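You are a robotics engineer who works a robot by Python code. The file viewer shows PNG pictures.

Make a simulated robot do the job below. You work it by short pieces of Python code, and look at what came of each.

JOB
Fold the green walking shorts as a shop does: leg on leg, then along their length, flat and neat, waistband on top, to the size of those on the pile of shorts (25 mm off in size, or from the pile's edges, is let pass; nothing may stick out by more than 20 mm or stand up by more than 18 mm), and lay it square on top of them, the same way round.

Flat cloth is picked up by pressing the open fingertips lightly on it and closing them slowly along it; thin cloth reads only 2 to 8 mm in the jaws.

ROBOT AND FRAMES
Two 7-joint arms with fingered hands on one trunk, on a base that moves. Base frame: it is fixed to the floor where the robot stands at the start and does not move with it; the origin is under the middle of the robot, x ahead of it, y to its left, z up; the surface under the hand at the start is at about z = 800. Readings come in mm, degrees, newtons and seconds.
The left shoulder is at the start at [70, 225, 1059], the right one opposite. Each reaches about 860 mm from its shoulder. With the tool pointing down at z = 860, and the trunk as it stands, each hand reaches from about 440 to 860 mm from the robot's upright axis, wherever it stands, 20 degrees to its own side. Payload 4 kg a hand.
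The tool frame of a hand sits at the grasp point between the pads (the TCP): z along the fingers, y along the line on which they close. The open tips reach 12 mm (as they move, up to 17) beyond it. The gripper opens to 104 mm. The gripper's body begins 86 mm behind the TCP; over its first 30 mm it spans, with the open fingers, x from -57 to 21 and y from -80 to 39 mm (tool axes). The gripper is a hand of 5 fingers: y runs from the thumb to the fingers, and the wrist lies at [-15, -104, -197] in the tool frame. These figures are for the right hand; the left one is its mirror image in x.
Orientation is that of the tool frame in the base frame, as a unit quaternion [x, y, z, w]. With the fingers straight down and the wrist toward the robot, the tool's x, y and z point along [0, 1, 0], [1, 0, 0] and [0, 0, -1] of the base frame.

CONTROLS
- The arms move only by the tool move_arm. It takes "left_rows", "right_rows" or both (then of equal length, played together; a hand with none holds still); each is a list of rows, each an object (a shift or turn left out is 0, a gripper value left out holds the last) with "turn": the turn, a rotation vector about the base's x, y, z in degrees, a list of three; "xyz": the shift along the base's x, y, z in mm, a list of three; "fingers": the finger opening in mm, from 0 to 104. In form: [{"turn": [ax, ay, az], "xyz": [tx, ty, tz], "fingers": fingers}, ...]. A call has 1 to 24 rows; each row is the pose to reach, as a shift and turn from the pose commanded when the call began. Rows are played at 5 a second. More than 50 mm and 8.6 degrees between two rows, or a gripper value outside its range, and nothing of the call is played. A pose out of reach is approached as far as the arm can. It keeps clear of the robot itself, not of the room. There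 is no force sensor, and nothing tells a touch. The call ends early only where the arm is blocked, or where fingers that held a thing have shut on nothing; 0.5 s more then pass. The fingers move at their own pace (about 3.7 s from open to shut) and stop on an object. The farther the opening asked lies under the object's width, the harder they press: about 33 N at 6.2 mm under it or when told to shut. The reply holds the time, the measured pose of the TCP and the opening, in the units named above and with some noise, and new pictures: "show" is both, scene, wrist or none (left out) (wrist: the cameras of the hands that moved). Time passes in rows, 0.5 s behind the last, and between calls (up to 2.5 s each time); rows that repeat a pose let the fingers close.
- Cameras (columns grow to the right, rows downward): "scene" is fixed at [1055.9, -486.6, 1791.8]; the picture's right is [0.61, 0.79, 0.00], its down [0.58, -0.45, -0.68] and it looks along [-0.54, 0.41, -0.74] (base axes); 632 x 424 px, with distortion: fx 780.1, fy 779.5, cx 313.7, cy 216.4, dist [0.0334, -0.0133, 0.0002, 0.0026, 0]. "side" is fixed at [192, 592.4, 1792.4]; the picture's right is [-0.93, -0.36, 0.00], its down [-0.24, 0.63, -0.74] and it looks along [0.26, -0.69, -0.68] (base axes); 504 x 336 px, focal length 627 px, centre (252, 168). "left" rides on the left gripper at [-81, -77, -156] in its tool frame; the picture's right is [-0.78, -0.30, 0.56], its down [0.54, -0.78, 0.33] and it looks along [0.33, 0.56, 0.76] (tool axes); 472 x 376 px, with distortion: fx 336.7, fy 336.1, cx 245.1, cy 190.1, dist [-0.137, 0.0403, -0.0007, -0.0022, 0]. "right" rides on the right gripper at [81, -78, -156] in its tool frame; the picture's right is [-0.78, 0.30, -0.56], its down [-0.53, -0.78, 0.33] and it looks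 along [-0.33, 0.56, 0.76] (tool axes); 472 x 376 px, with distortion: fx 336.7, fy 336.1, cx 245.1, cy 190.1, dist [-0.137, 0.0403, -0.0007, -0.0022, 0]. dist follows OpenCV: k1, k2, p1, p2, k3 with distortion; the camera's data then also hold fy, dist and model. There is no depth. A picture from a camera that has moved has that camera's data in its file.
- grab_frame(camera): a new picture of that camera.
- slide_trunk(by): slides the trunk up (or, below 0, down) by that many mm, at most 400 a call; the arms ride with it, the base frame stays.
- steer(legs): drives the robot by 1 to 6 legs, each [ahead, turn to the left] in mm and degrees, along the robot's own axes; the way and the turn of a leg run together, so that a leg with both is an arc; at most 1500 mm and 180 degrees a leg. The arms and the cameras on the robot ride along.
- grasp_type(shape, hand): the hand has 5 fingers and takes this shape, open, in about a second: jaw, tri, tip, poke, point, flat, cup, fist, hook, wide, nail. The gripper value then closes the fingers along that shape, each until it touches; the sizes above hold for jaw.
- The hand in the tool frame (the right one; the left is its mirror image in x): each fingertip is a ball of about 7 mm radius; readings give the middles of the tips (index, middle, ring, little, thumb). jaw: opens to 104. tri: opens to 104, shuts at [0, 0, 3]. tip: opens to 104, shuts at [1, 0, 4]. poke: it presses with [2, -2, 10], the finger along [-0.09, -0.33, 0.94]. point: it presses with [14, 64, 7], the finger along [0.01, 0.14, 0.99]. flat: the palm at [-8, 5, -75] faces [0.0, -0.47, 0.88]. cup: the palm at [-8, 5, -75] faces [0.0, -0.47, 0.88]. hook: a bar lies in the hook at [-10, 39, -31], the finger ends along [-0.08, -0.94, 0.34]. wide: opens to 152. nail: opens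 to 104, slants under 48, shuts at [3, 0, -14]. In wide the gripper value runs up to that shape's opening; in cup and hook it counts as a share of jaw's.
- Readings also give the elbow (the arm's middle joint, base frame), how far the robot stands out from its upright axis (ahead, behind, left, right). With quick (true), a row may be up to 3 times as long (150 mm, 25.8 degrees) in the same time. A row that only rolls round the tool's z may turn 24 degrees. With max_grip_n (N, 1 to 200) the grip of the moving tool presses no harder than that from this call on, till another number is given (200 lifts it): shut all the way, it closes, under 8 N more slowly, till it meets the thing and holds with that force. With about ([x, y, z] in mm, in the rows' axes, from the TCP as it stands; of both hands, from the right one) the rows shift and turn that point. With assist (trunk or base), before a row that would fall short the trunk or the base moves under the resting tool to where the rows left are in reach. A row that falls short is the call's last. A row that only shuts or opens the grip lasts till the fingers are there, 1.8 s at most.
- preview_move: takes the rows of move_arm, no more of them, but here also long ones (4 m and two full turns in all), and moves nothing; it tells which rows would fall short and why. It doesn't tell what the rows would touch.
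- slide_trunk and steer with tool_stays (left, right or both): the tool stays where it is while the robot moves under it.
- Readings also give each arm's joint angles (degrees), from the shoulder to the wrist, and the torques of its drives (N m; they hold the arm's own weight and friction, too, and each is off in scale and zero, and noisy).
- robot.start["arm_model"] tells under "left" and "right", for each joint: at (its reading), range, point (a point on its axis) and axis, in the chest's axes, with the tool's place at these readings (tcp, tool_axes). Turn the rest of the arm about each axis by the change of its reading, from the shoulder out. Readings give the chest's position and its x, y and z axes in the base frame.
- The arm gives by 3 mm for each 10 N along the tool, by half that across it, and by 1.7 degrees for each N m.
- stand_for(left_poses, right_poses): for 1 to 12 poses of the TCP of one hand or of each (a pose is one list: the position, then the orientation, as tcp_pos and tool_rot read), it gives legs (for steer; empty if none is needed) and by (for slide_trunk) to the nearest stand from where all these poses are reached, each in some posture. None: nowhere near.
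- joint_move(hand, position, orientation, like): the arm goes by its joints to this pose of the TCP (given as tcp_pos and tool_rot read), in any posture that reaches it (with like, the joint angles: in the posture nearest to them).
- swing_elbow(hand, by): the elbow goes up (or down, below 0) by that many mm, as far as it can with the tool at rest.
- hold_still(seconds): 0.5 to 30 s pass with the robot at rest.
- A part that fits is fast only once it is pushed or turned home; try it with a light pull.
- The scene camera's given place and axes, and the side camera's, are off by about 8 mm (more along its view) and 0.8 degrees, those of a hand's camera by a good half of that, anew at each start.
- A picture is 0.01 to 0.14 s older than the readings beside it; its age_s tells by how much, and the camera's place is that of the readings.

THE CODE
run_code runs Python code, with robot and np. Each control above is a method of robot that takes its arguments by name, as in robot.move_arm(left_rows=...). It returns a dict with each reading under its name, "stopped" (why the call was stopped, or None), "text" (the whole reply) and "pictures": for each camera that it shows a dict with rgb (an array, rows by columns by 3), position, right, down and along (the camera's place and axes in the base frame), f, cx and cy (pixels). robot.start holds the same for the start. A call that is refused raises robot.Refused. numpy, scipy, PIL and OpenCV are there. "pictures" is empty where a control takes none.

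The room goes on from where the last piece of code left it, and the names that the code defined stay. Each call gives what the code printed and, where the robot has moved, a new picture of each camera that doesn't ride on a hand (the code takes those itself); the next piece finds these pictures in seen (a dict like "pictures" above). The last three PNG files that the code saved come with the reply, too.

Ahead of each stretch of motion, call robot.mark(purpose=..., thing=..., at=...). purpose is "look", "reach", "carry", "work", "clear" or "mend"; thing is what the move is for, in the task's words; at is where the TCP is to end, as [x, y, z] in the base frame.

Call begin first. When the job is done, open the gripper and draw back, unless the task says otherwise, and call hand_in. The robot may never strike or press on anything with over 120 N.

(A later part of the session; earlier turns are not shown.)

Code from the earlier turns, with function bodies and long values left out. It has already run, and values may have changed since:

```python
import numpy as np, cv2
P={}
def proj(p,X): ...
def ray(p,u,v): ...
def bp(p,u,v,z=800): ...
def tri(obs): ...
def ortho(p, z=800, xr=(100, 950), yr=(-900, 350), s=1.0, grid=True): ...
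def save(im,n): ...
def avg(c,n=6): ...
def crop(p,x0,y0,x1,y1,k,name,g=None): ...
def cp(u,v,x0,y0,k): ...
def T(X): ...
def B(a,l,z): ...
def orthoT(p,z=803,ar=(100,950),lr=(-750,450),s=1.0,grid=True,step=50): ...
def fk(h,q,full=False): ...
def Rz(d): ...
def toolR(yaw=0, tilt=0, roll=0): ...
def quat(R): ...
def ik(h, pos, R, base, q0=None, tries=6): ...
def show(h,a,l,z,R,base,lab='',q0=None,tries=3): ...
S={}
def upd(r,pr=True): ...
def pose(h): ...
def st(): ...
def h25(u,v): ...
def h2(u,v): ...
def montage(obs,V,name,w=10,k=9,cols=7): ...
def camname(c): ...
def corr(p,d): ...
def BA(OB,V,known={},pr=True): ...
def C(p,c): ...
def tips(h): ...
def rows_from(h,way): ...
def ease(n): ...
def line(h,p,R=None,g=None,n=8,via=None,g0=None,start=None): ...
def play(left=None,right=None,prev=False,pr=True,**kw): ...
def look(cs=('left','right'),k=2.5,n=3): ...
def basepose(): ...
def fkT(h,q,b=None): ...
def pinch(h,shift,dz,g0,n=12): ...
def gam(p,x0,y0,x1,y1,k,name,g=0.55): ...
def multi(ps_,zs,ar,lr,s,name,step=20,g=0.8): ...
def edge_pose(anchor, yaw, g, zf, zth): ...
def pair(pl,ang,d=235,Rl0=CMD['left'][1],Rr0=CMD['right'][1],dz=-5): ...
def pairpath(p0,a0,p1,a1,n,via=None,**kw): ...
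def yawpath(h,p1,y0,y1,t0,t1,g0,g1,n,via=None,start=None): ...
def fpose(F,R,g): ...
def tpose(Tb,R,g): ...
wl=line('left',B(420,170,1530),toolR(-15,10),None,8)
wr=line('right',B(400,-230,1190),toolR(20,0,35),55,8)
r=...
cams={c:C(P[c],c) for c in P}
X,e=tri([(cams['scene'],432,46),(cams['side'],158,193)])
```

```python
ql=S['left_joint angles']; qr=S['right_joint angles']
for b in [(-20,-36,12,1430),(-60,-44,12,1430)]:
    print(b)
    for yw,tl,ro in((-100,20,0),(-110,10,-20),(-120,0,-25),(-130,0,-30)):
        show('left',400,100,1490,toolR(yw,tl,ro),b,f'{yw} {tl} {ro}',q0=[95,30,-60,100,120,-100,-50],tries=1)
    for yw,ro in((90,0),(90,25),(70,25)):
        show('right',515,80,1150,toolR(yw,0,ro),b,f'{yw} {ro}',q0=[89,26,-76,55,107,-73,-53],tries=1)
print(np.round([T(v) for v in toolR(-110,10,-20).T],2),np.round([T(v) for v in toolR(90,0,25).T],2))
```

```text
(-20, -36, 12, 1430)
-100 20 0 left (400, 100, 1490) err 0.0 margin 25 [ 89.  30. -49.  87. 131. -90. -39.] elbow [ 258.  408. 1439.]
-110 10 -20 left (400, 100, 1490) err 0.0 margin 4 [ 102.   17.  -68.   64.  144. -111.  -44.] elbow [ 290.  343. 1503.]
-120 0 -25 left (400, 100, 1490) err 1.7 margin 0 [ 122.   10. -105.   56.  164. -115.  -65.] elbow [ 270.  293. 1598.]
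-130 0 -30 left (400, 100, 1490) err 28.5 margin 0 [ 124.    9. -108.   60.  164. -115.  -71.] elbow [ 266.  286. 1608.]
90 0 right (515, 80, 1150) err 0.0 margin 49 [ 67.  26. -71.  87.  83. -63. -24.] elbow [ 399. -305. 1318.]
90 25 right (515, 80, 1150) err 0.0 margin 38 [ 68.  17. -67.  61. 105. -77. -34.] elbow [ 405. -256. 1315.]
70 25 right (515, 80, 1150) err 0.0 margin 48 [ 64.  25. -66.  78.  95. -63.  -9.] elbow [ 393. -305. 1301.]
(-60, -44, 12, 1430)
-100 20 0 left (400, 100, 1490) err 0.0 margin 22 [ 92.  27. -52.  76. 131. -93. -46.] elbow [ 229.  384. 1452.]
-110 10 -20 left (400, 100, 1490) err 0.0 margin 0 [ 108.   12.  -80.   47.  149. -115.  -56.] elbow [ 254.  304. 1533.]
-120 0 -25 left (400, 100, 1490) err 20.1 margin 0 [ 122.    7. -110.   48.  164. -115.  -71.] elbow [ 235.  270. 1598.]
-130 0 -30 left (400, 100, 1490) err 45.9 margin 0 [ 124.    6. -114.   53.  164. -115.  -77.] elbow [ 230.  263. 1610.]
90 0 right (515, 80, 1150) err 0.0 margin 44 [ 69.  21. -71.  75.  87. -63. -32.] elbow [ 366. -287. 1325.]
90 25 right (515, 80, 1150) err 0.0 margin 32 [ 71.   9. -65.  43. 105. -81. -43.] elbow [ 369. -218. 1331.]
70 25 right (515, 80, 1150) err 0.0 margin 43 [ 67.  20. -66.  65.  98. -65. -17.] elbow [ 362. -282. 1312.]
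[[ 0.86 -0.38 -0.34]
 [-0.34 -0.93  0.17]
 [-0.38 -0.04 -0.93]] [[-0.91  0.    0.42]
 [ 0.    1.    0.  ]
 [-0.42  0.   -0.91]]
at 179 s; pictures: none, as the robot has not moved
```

```python
robot.mark(purpose='mend',thing='green walking shorts, turn the free waist corner to the right hand',at=[float(v) for v in B(400,100,1440)])
r=upd(robot.steer(legs=[[146,0]],tool_stays='both')); CMD={h:pose(h) for h in('left','right')}
def slerp_path(h,keys,n):
    # keys: list of (pos, yaw, tilt, roll, gap); smooth path from the first to the last
    from scipy.interpolate import PchipInterpolator
    K=np.array([[*k[0],*k[1:]] for k in keys],float); t=np.linspace(0,1,len(K)); f=PchipInterpolator(t,K,axis=0) if len(K)>2 else (lambda s:K[0]+(K[1]-K[0])*s)
    out=[]
    for s in 0.5*np.arange(1,n+1)/n+0.5*ease(n):
        k=f(s); out.append((k[:3],toolR(*k[3:6]),None if k[6]<0 else max(0,k[6])))
    return out
wl=slerp_path('left',[(CMD['left'][0],-15,10,0,-1),(B(400,110,1500),-115,15,15,-1)],18)
wl+=line('left',B(400,110,1420),None,None,6,start=wl[-1][:2]); wl=[(p,wl[min(i,17)][1],g) for i,(p,R,g) in enumerate(wl)]
wr=slerp_path('right',[(CMD['right'][0],20,0,35,55),(B(590,-110,1130),85,0,15,100)],24)
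r=play(wl,wr,prev=True)
if 'every row' in r['text']:
    r=play(wl,wr); look(('right',),n=1); gam(P['scene'],150,0,500,380,2.7,'b.png',0.7); gam(P['side'],80,0,380,336,3,'c.png',0.7)
```

```text
t 182.7 stopped None chest [ -17.8  -35.5 1420.4] hd 11.7
  left [ 421.7  170.  1531.6] y [ 0.95 -0.25  0.18] z [ 0.17 -0.05 -0.98] gap 1.5 q [ 101.   36.  -45.  108.   81. -103.   42.] tq [15.47, -1.6, 6.41, -3.05, -0.78, 1.1, 0.0] elb [ 230.  431. 1488.]
  right [ 401.  -231.1 1190.9] y [0.94 0.34 0.  ] z [-0.19  0.54 -0.82] gap 54.4 q [  97.  104. -112.  132.   99.  -33.   21.] tq [3.66, -0.68, 5.74, 1.52, 0.11, 0.74, 0.02] elb [ 105. -572. 1406.]
every row is in reach
left fingertips at the last pose, as now bent (base frame): [[396.0, -62.0, 1418.0], [417.0, -62.0, 1423.0], [428.0, -76.0, 1427.0], [438.0, -82.0, 1443.0], [404.0, -53.0, 1422.0]]
right fingertips at the last pose, as now bent (base frame): [[510.0, -299.0, 1128.0], [525.0, -306.0, 1123.0], [540.0, -314.0, 1123.0], [556.0, -320.0, 1131.0], [483.0, -363.0, 1127.0]]
t 188.2 stopped None chest [ -18.   -35.9 1419.5] hd 11.7
  left [ 399.9  109.9 1420.2] y [-0.41 -0.88  0.26] z [ 0.13 -0.34 -0.93] gap 1.1 q [ 74.  26. -33.  96. 117. -99. -52.] tq [18.44, -0.03, 6.41, 0.55, 0.73, 1.16, 0.07] elb [ 265.  389. 1350.]
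  right [ 589.3 -109.9 1129.9] y [0.09 1.   0.  ] z [-0.26  0.02 -0.97] gap 98.0 q [  86.   40. -102.   66.  134.  -64.  -58.] tq [18.1, 1.16, 5.95, 0.35, 0.61, 0.22, 0.0] elb [ 394. -383. 1395.]
at 190 s; pictures: scene, side, a.png, b.png, c.png
```

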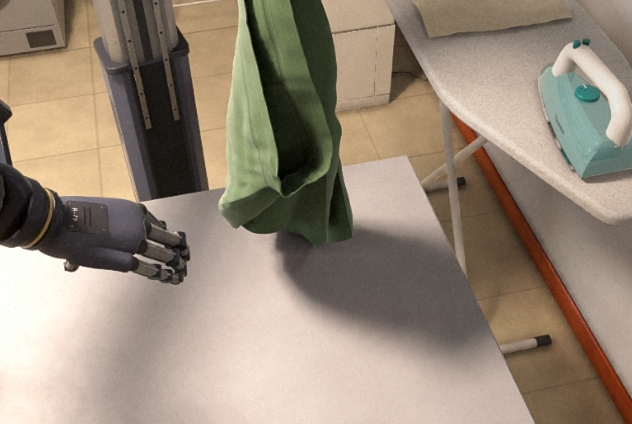

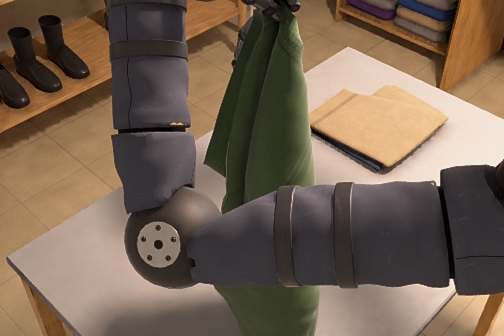

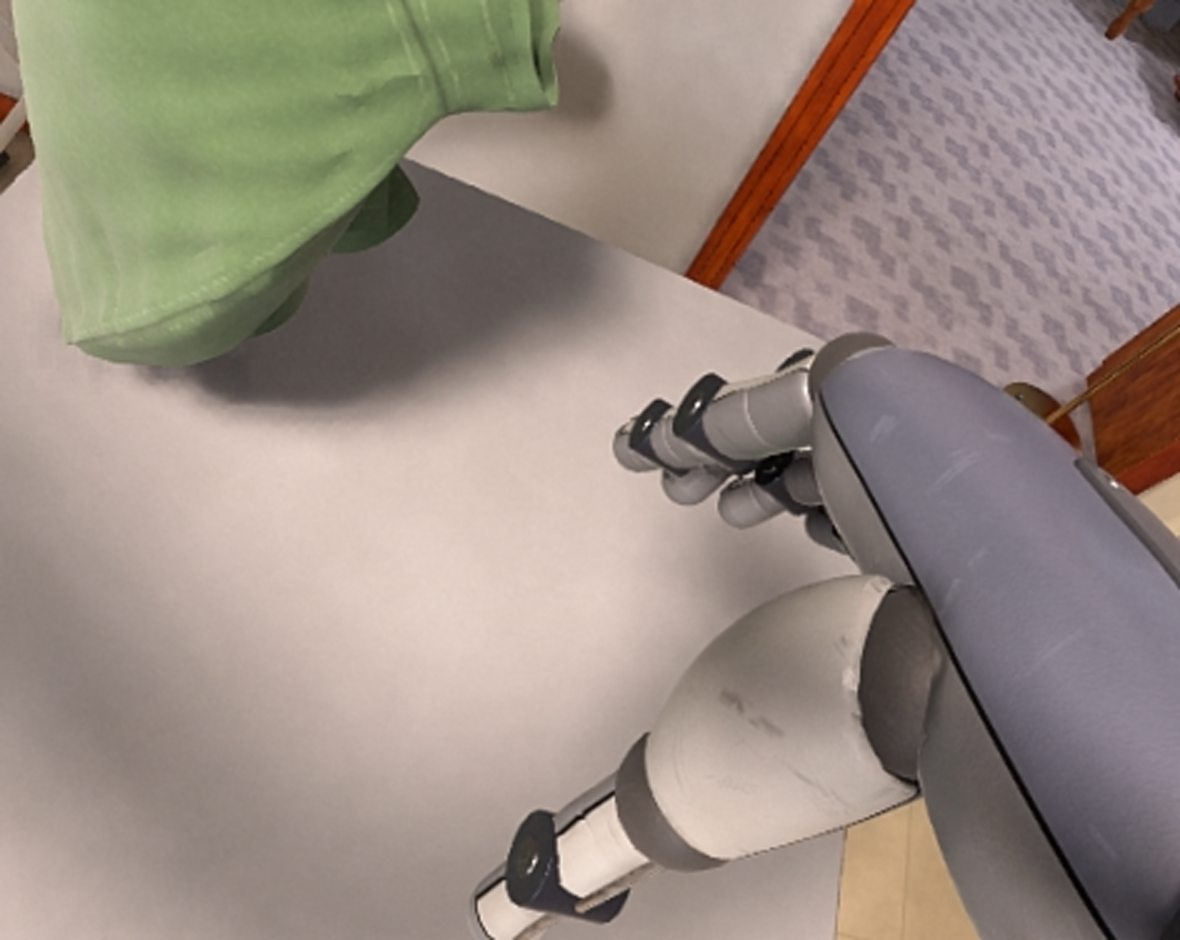

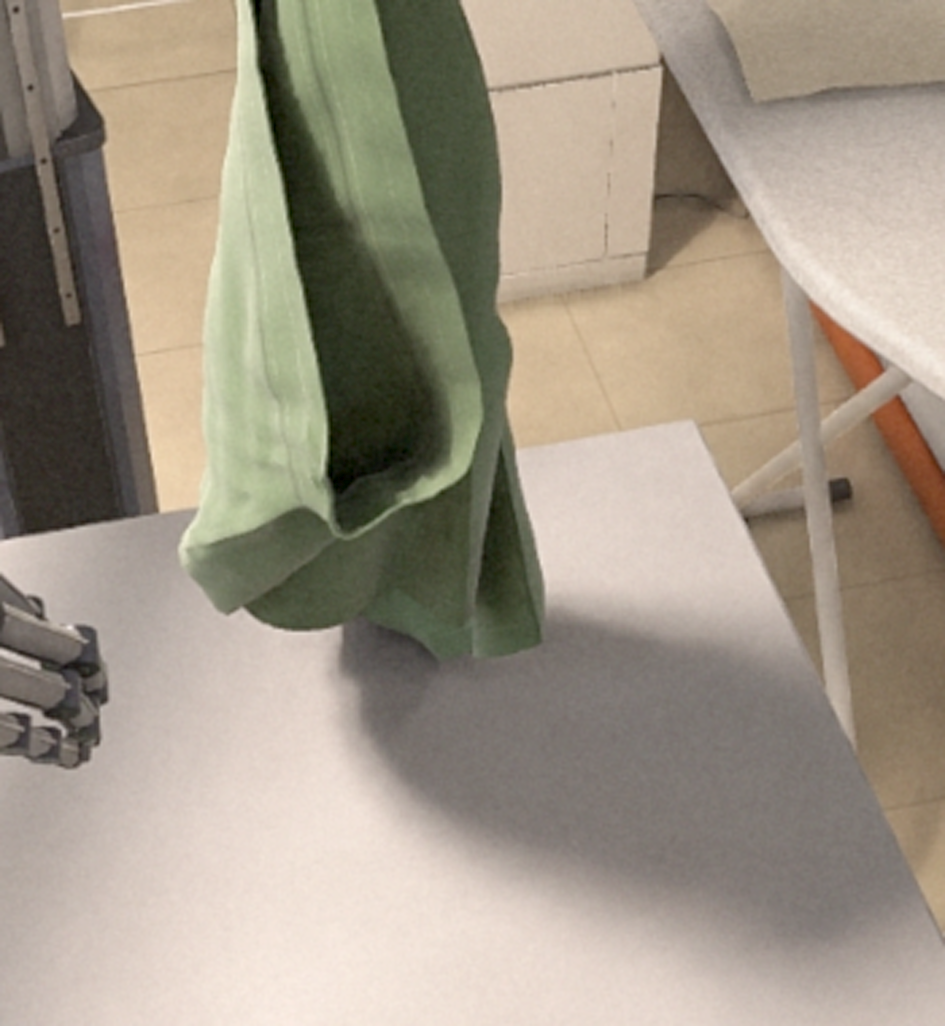

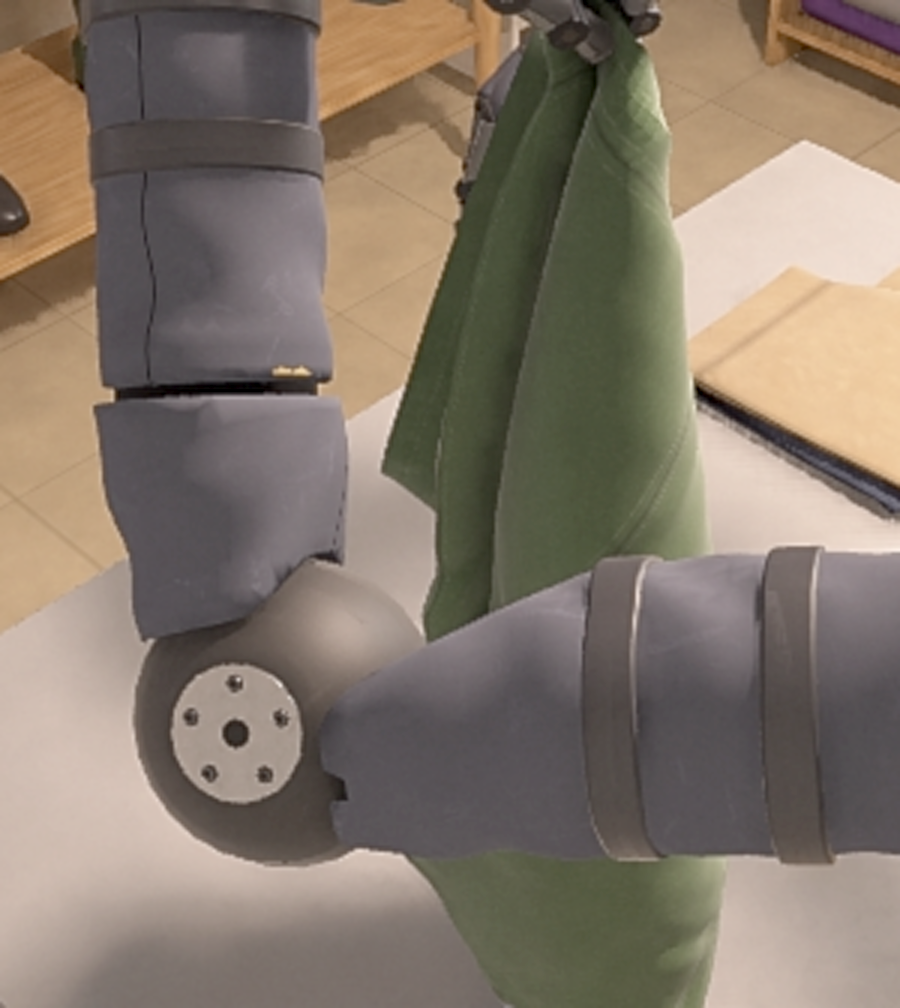

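```python
st()
```

```text
t 188.2 stopped None chest [ -18.   -35.9 1419.5] hd 11.7
  left [ 399.9  109.9 1420.2] y [-0.41 -0.88  0.26] z [ 0.13 -0.34 -0.93] gap 1.1 q [ 74.  26. -33.  96. 117. -99. -52.] tq [18.44, -0.03, 6.41, 0.55, 0.73, 1.16, 0.07] elb [ 265.  389. 1350.]
  right [ 589.3 -109.9 1129.9] y [0.09 1.   0.  ] z [-0.26  0.02 -0.97] gap 98.0 q [  86.   40. -102.   66.  134.  -64.  -58.] tq [18.1, 1.16, 5.95, 0.35, 0.61, 0.22, 0.0] elb [ 394. -383. 1395.]
at 190 s; pictures: none, as the robot has not moved
```

```python
look(('right','scene','side'),2.5,3)
print(P.keys())
```

```text
dict_keys(['scene', 'side', 'left', 'right'])
at 190 s; pictures: a.png, b.png, c.png
```

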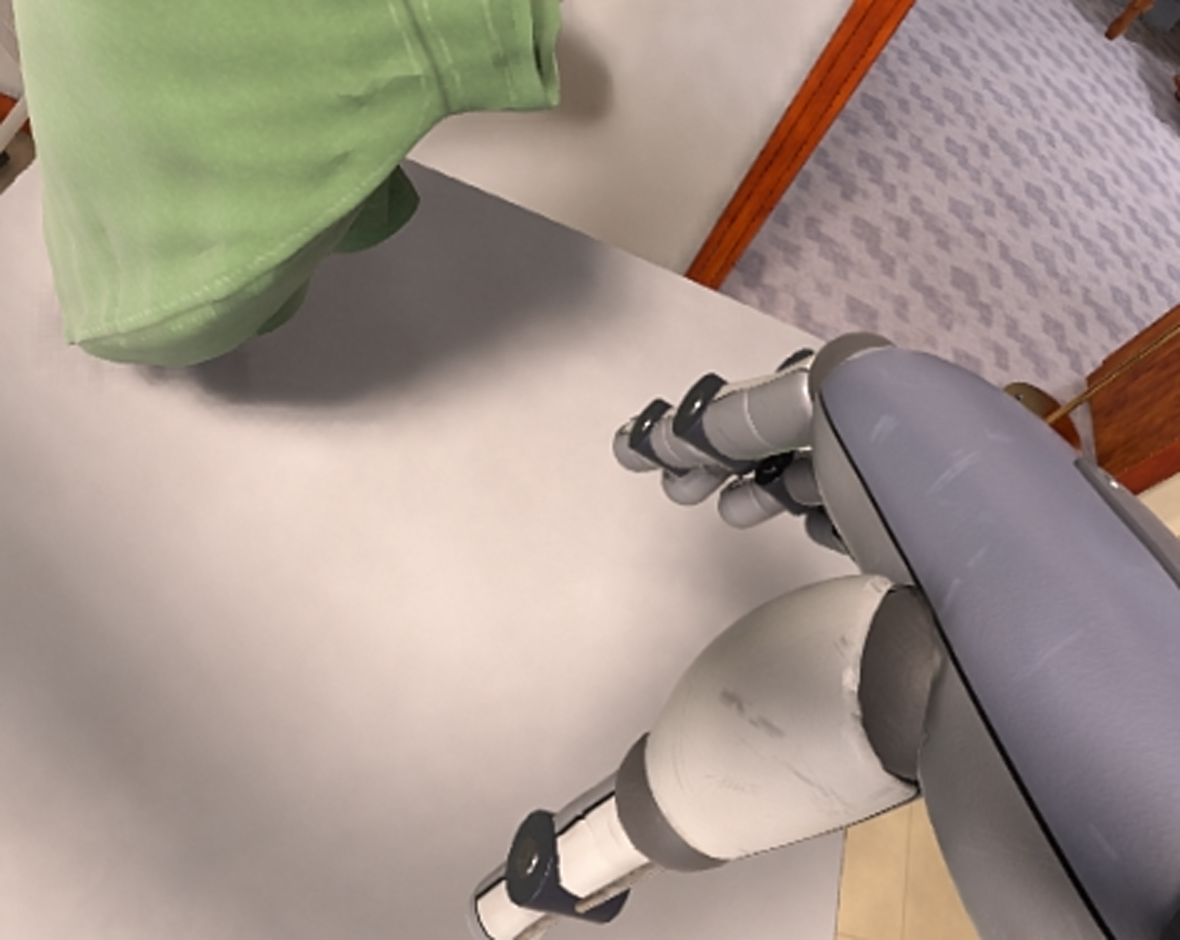

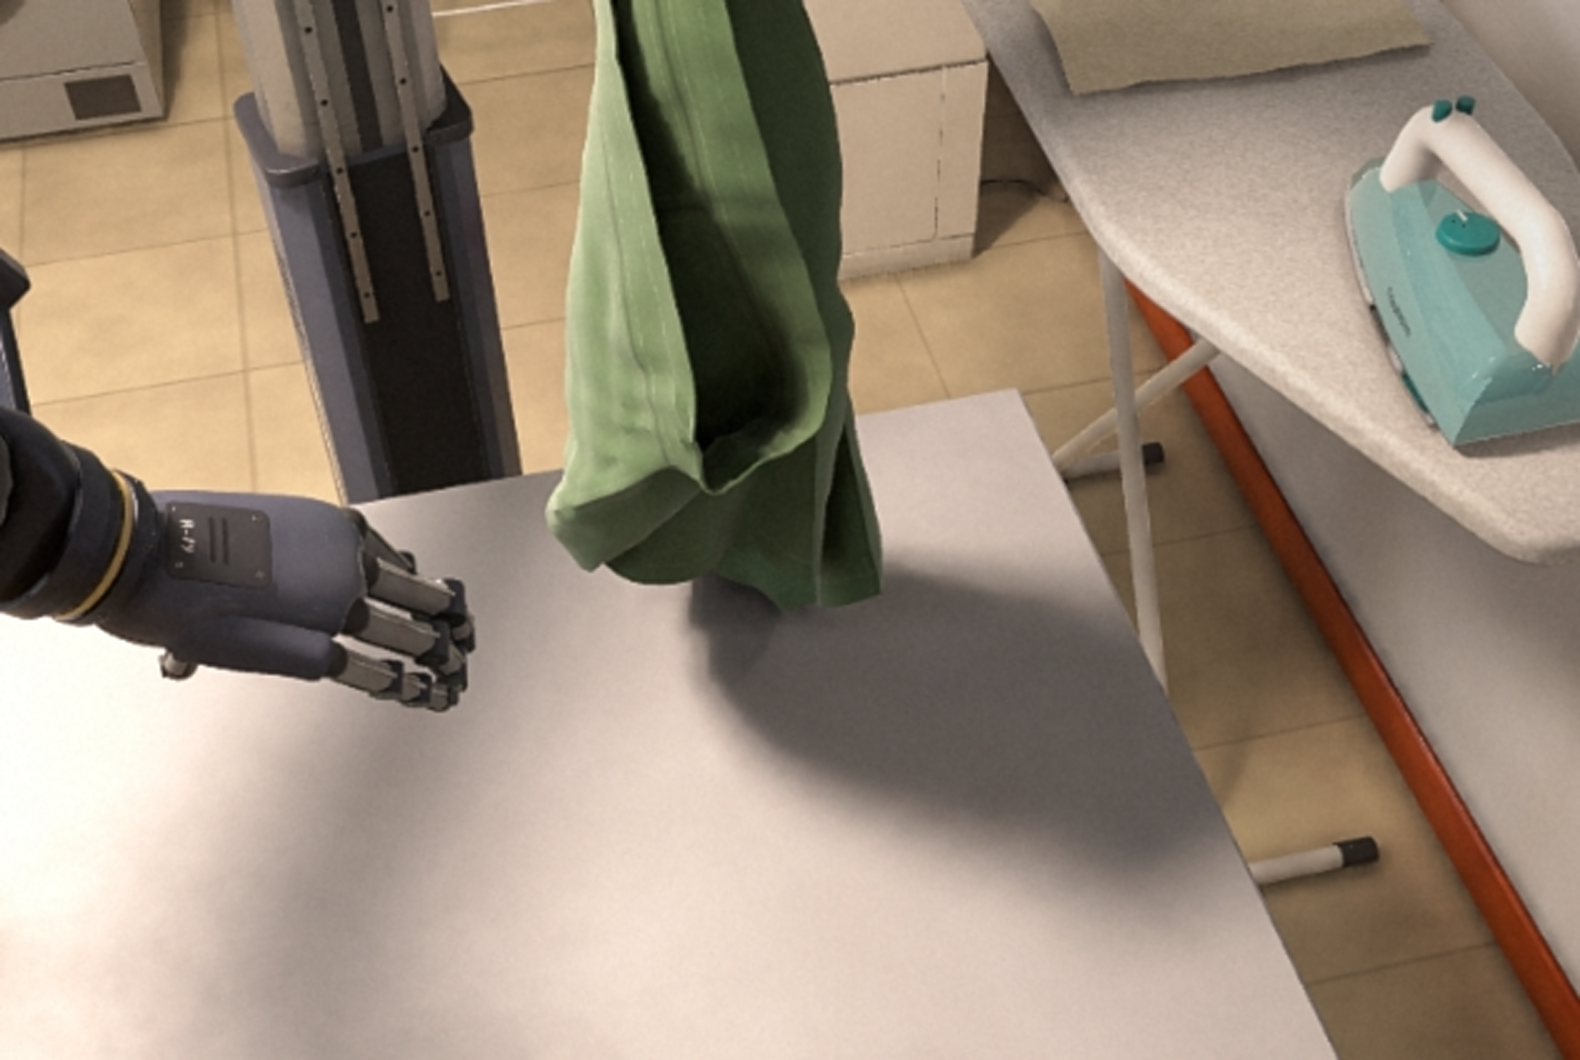

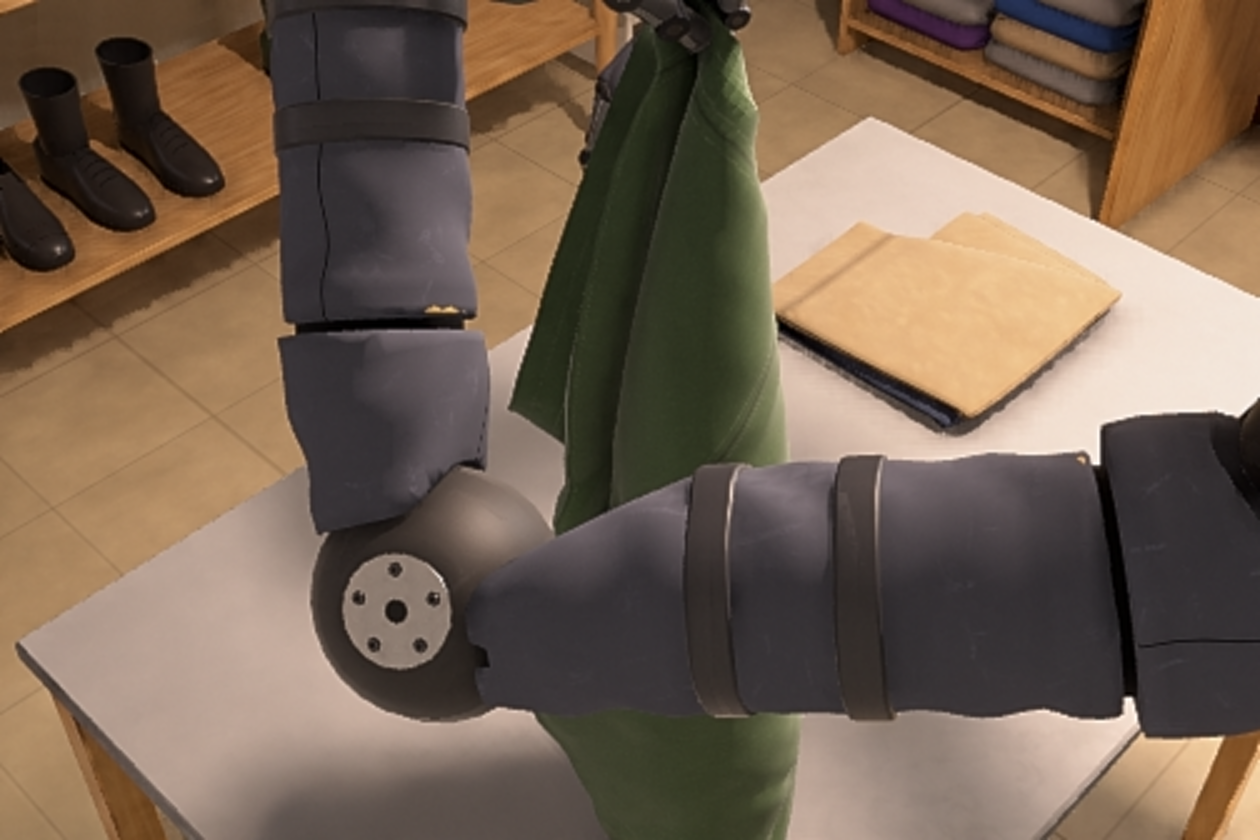

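```python
sc=C(P['scene'],'scene'); sd=C(P['side'],'side'); rc=C(P['right'],'right')
for obs in ([(sc,*h25(712,492)),(rc,*h25(556,105)),(sd,*h25(510,408))],[(sc,*h25(712,492)),(rc,*h25(556,105))],[(sc,*h25(712,492)),(sd,*h25(510,408))],[(rc,*h25(556,105)),(sd,*h25(510,408))],
   [(sc,*h25(675,466)),(rc,*h25(446,115))],[(sc,*h25(550,515)),(rc,*h25(70,345))]):
    X,e=tri(obs); print(np.round(T(X)),np.round(e,1))
gam(P['scene'],210,80,370,260,6,'a.png',0.7)
gam(P['right'],130,0,260,110,8,'b.png',0.8)
gam(P['side'],190,0,330,220,5,'c.png',0.5)
print(np.round(T(sc['position'])),np.round(T(sd['position'])),np.round(T(rc['position'])))
```

```text
[ 529.  102. 1103.] [20.7  2.6 19.8]
[ 531.   82. 1119.] [2.9 2.9]
[ 527.  103. 1104.] [20.2 20.2]
[ 534.  117. 1095.] [4.4 4.4]
[ 496.   70. 1105.] [2.9 2.9]
[361.  15. 947.] [0.4 0.4]
[1162.  -29. 1795.] [ -55.  621. 1792.] [ 547. -179. 1303.]
at 190 s; pictures: a.png, b.png, c.png
```

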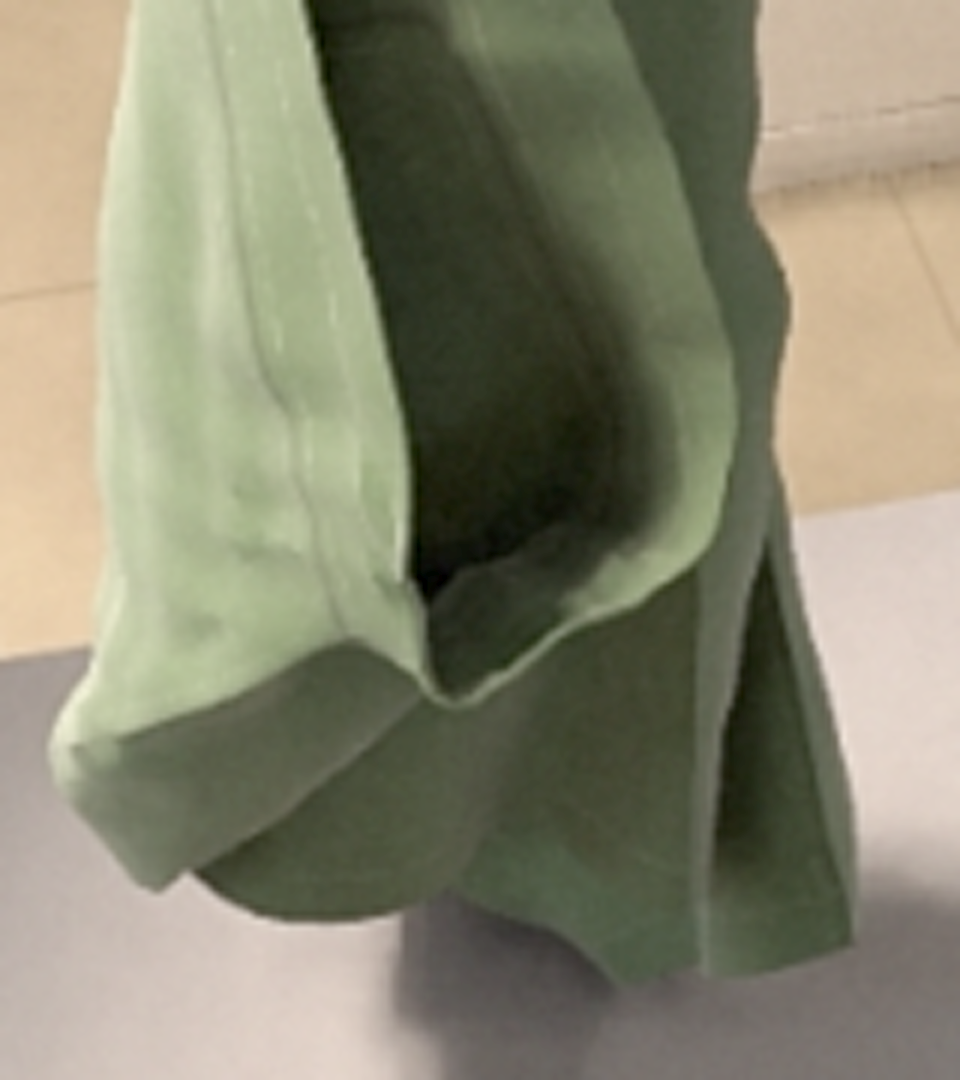

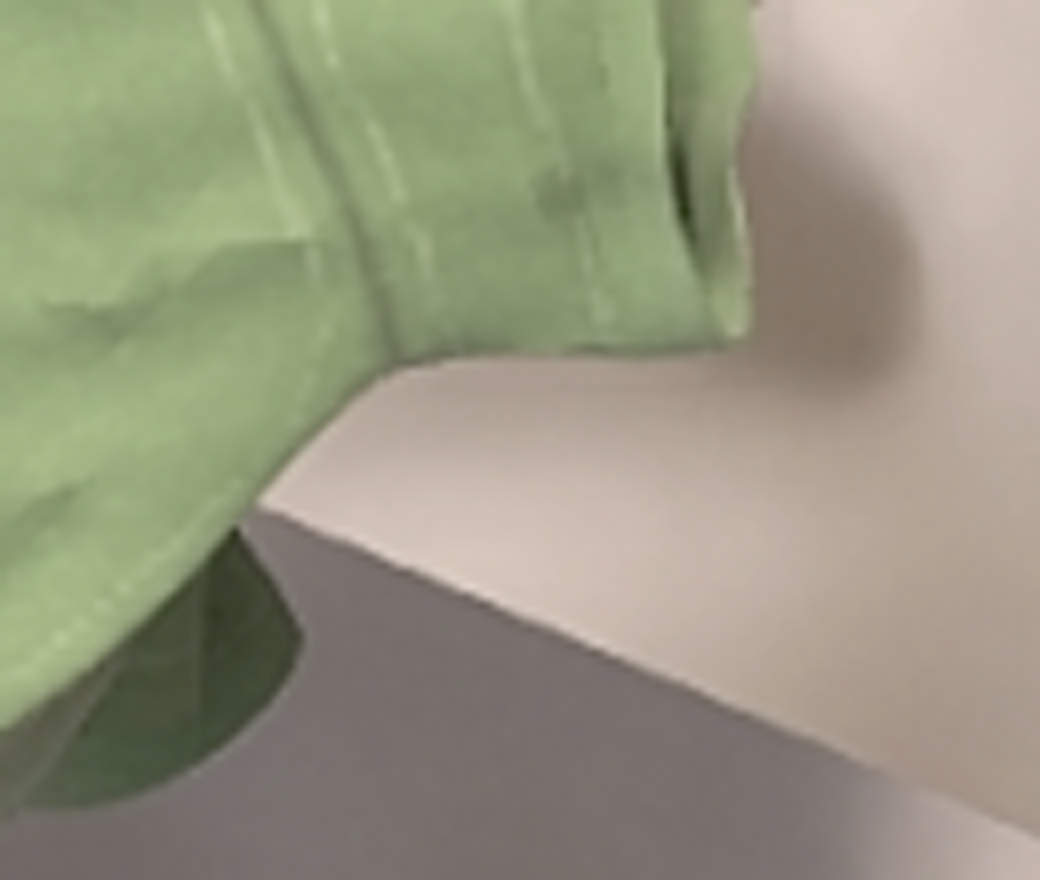

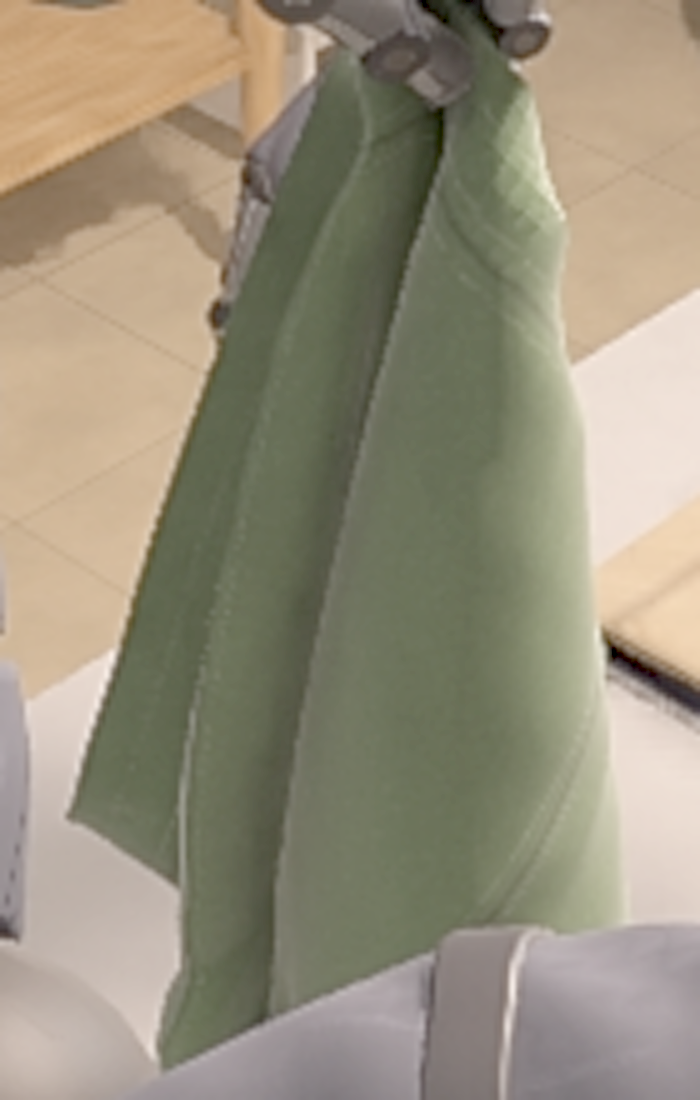

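```python
for uv in ((812,432),(790,450),(825,400),(770,458),(828,370)):
    X,e=tri([(sc,*h25(*uv)),(sd,*h25(510,408))]); print(uv,np.round(T(X)),np.round(e,1))
crop(P['left'],0,0,472,376,2.5,'a.png')
gam(P['left'],100,80,380,376,4,'b.png',0.6)
print(tips('left'))
```

```text
(812, 432) [ 510.  139. 1128.] [2. 2.]
(790, 450) [ 515.  130. 1121.] [5.6 5.6]
(825, 400) [ 501.  148. 1139.] [1.5 1.5]
(770, 458) [ 517.  124. 1118.] [9.6 9.6]
(828, 370) [ 492.  153. 1149.] [3.2 3.2]
[[ 396.14235846  -62.75557203 1417.14668955]
 [ 418.34781995  -61.06250483 1423.27702425]
 [ 427.88068032  -76.43414661 1427.40463881]
 [ 438.2106955   -82.43364424 1442.79446709]
 [ 404.93585361  -54.68368375 1421.83487287]]
at 190 s; pictures: a.png, b.png
```

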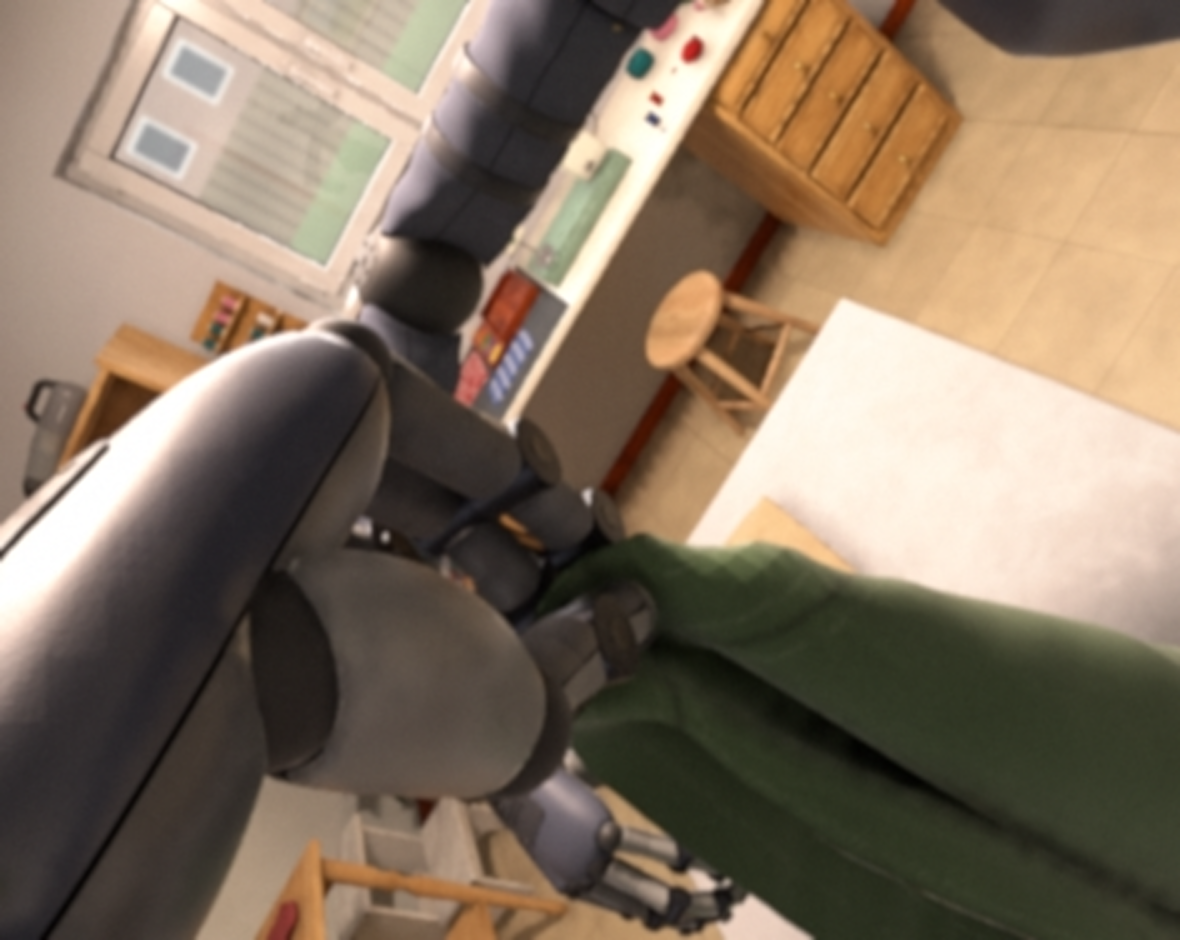

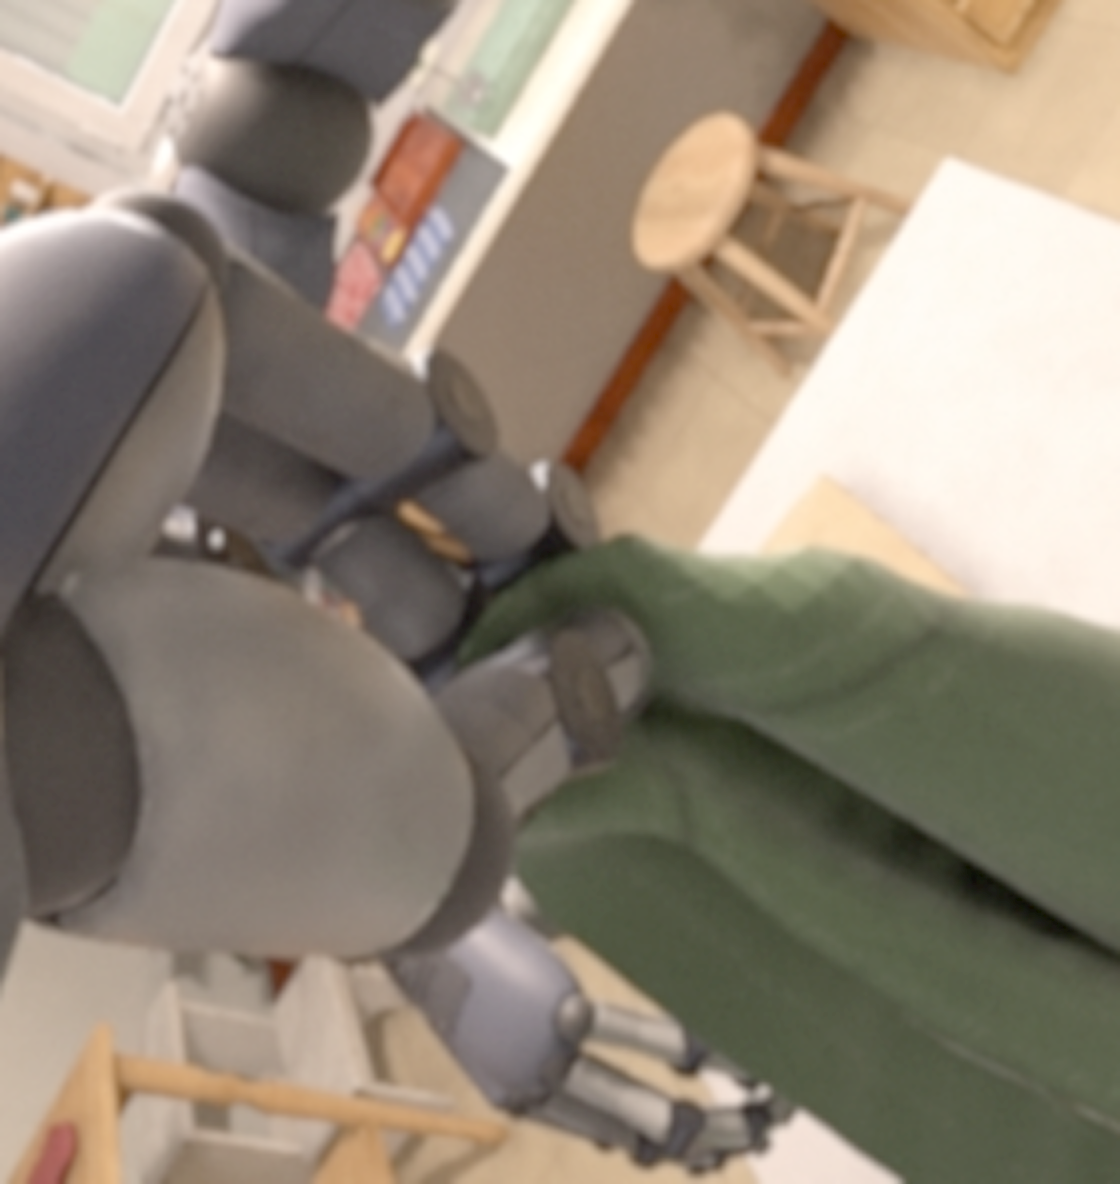

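```python
print([ (np.round(j['range'])) for j in robot.start['arm_model']['right']['joints']] if 'joints' in robot.start['arm_model']['right'] else robot.start['arm_model']['right'].keys())
base=(-18,-36,11.7,1420)
q0=np.array([86,40,-102,66,134,-64,-58.])
for yaw,tilt,roll in ((110,0,25),(100,0,25),(100,-15,25),(100,-25,25),(110,-25,25),(90,-25,25),(100,-25,40),(100,-15,40),(90,-35,30)):
    show('right',505,90,1140,toolR(yaw,tilt,roll),base,str((yaw,tilt,roll)),q0,1)
```

```text
dict_keys(['at', 'range', 'point', 'axis', 'slides', 'tcp', 'tool_axes'])
(110, 0, 25) right (505, 90, 1140) err 0.0 margin 26 [ 73.   6. -74.  44. 112. -89. -55.] elbow [ 410. -192. 1331.]
(100, 0, 25) right (505, 90, 1140) err 0.0 margin 34 [ 72.  12. -74.  54. 111. -81. -44.] elbow [ 412. -227. 1323.]
(100, -15, 25) right (505, 90, 1140) err 0.0 margin 29 [ 77.   6. -80.  49. 106. -86. -36.] elbow [ 415. -189. 1350.]
(100, -25, 25) right (505, 90, 1140) err 0.0 margin 23 [ 80.  -0. -86.  43. 104. -90. -33.] elbow [ 410. -156. 1366.]
(110, -25, 25) right (505, 90, 1140) err 0.0 margin 19 [ 81.  -4. -87.  38. 105. -94. -44.] elbow [ 404. -134. 1370.]
(90, -25, 25) right (505, 90, 1140) err 0.0 margin 27 [ 79.   4. -84.  49. 103. -86. -22.] elbow [ 415. -179. 1361.]
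(100, -25, 40) right (505, 90, 1140) err 4.3 margin 5 [  80.  -15.  -91.    7.  116. -102.  -44.] elbow [ 378.  -78. 1366.]
(100, -15, 40) right (505, 90, 1140) err 0.0 margin 14 [  77.   -9.  -71.   16.  104. -101.  -45.] elbow [ 392. -111. 1351.]
(90, -35, 30) right (505, 90, 1140) err 0.0 margin 16 [ 80.  -7. -86.  30. 102. -96. -23.] elbow [ 399. -121. 1367.]
at 190 s; pictures: none, as the robot has not moved
```

```python
V=np.array([531,82,1119.]); dd=np.array([-.88,-.30,-.35]); dd/=np.linalg.norm(dd); uu=np.array([-.40,.08,.91]); uu-=dd*(uu@dd); uu/=np.linalg.norm(uu); ll=np.cross(uu,-dd); print(dd,uu,ll)
G=V+28*dd+28*uu+8*ll; G1=V+28*dd+28*uu+32*ll; PRE=V-45*dd+28*uu+32*ll
print(G,G1,PRE)
CMD['right']=(CMD['right'][0],CMD['right'][1])
w=slerp_path('right',[(CMD['right'][0],85,0,15,98),(B(600,20,1150),95,-10,20,102),(B(*PRE),105,-20,25,104)],9)
robot.mark(purpose='mend',thing='green walking shorts (free waistband corner)',at=list(B(*PRE)))
play(right=w,prev=True)
r=play(right=w)
look(('right','scene'),2.5,2)
```

```text
[-0.88582126 -0.30198452 -0.35231527] [-0.39262825  0.08312054  0.91593342] [-0.24731308  0.94968222 -0.19219759]
[ 493.2249092    83.46926632 1133.24372745] [ 487.2893953   106.2616397  1128.63098522] [ 551.95434704  128.30650961 1154.35000011]
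right hand would fall short: row 7, 8, 9 (row 7: joint 4 at its end (1 is at the shoulder); short by 18.0 mm and 2.0 degrees; no clear posture reaches the last pose from here; it does with the base 100.0 mm ahead and 0.0 to the left; it does with the tool turned by [16.0, -25.0, -1.0] degrees about the base axes; with assist the robot looks for a place from which the rows are in reach)
right fingertips at the last pose, as now bent (base frame): [[559.0, -44.0, 1135.0], [573.0, -49.0, 1127.0], [589.0, -51.0, 1124.0], [611.0, -54.0, 1134.0], [549.0, -151.0, 1172.0]]
t 192.3 stopped None chest [ -17.9  -35.3 1416.4] hd 11.7
  left [ 399.8  109.7 1420.3] y [-0.41 -0.88  0.26] z [ 0.13 -0.34 -0.93] gap 1.1 q [ 74.  26. -34.  96. 118. -98. -52.] tq [17.5, 0.49, 6.52, 0.72, 0.66, 1.15, 0.05] elb [ 265.  393. 1352.]
  right [ 576.9   68.6 1153.4] y [-0.16  0.95 -0.25] z [-0.34 -0.29 -0.89] gap 100.6 q [ 84. -12. -92.   3. 119. -95. -63.] tq [20.0, 0.03, 0.19, 0.37, 0.63, -0.11, -0.04] elb [ 389.  -93. 1382.]
at 194 s; pictures: scene, side, a.png, b.png
```

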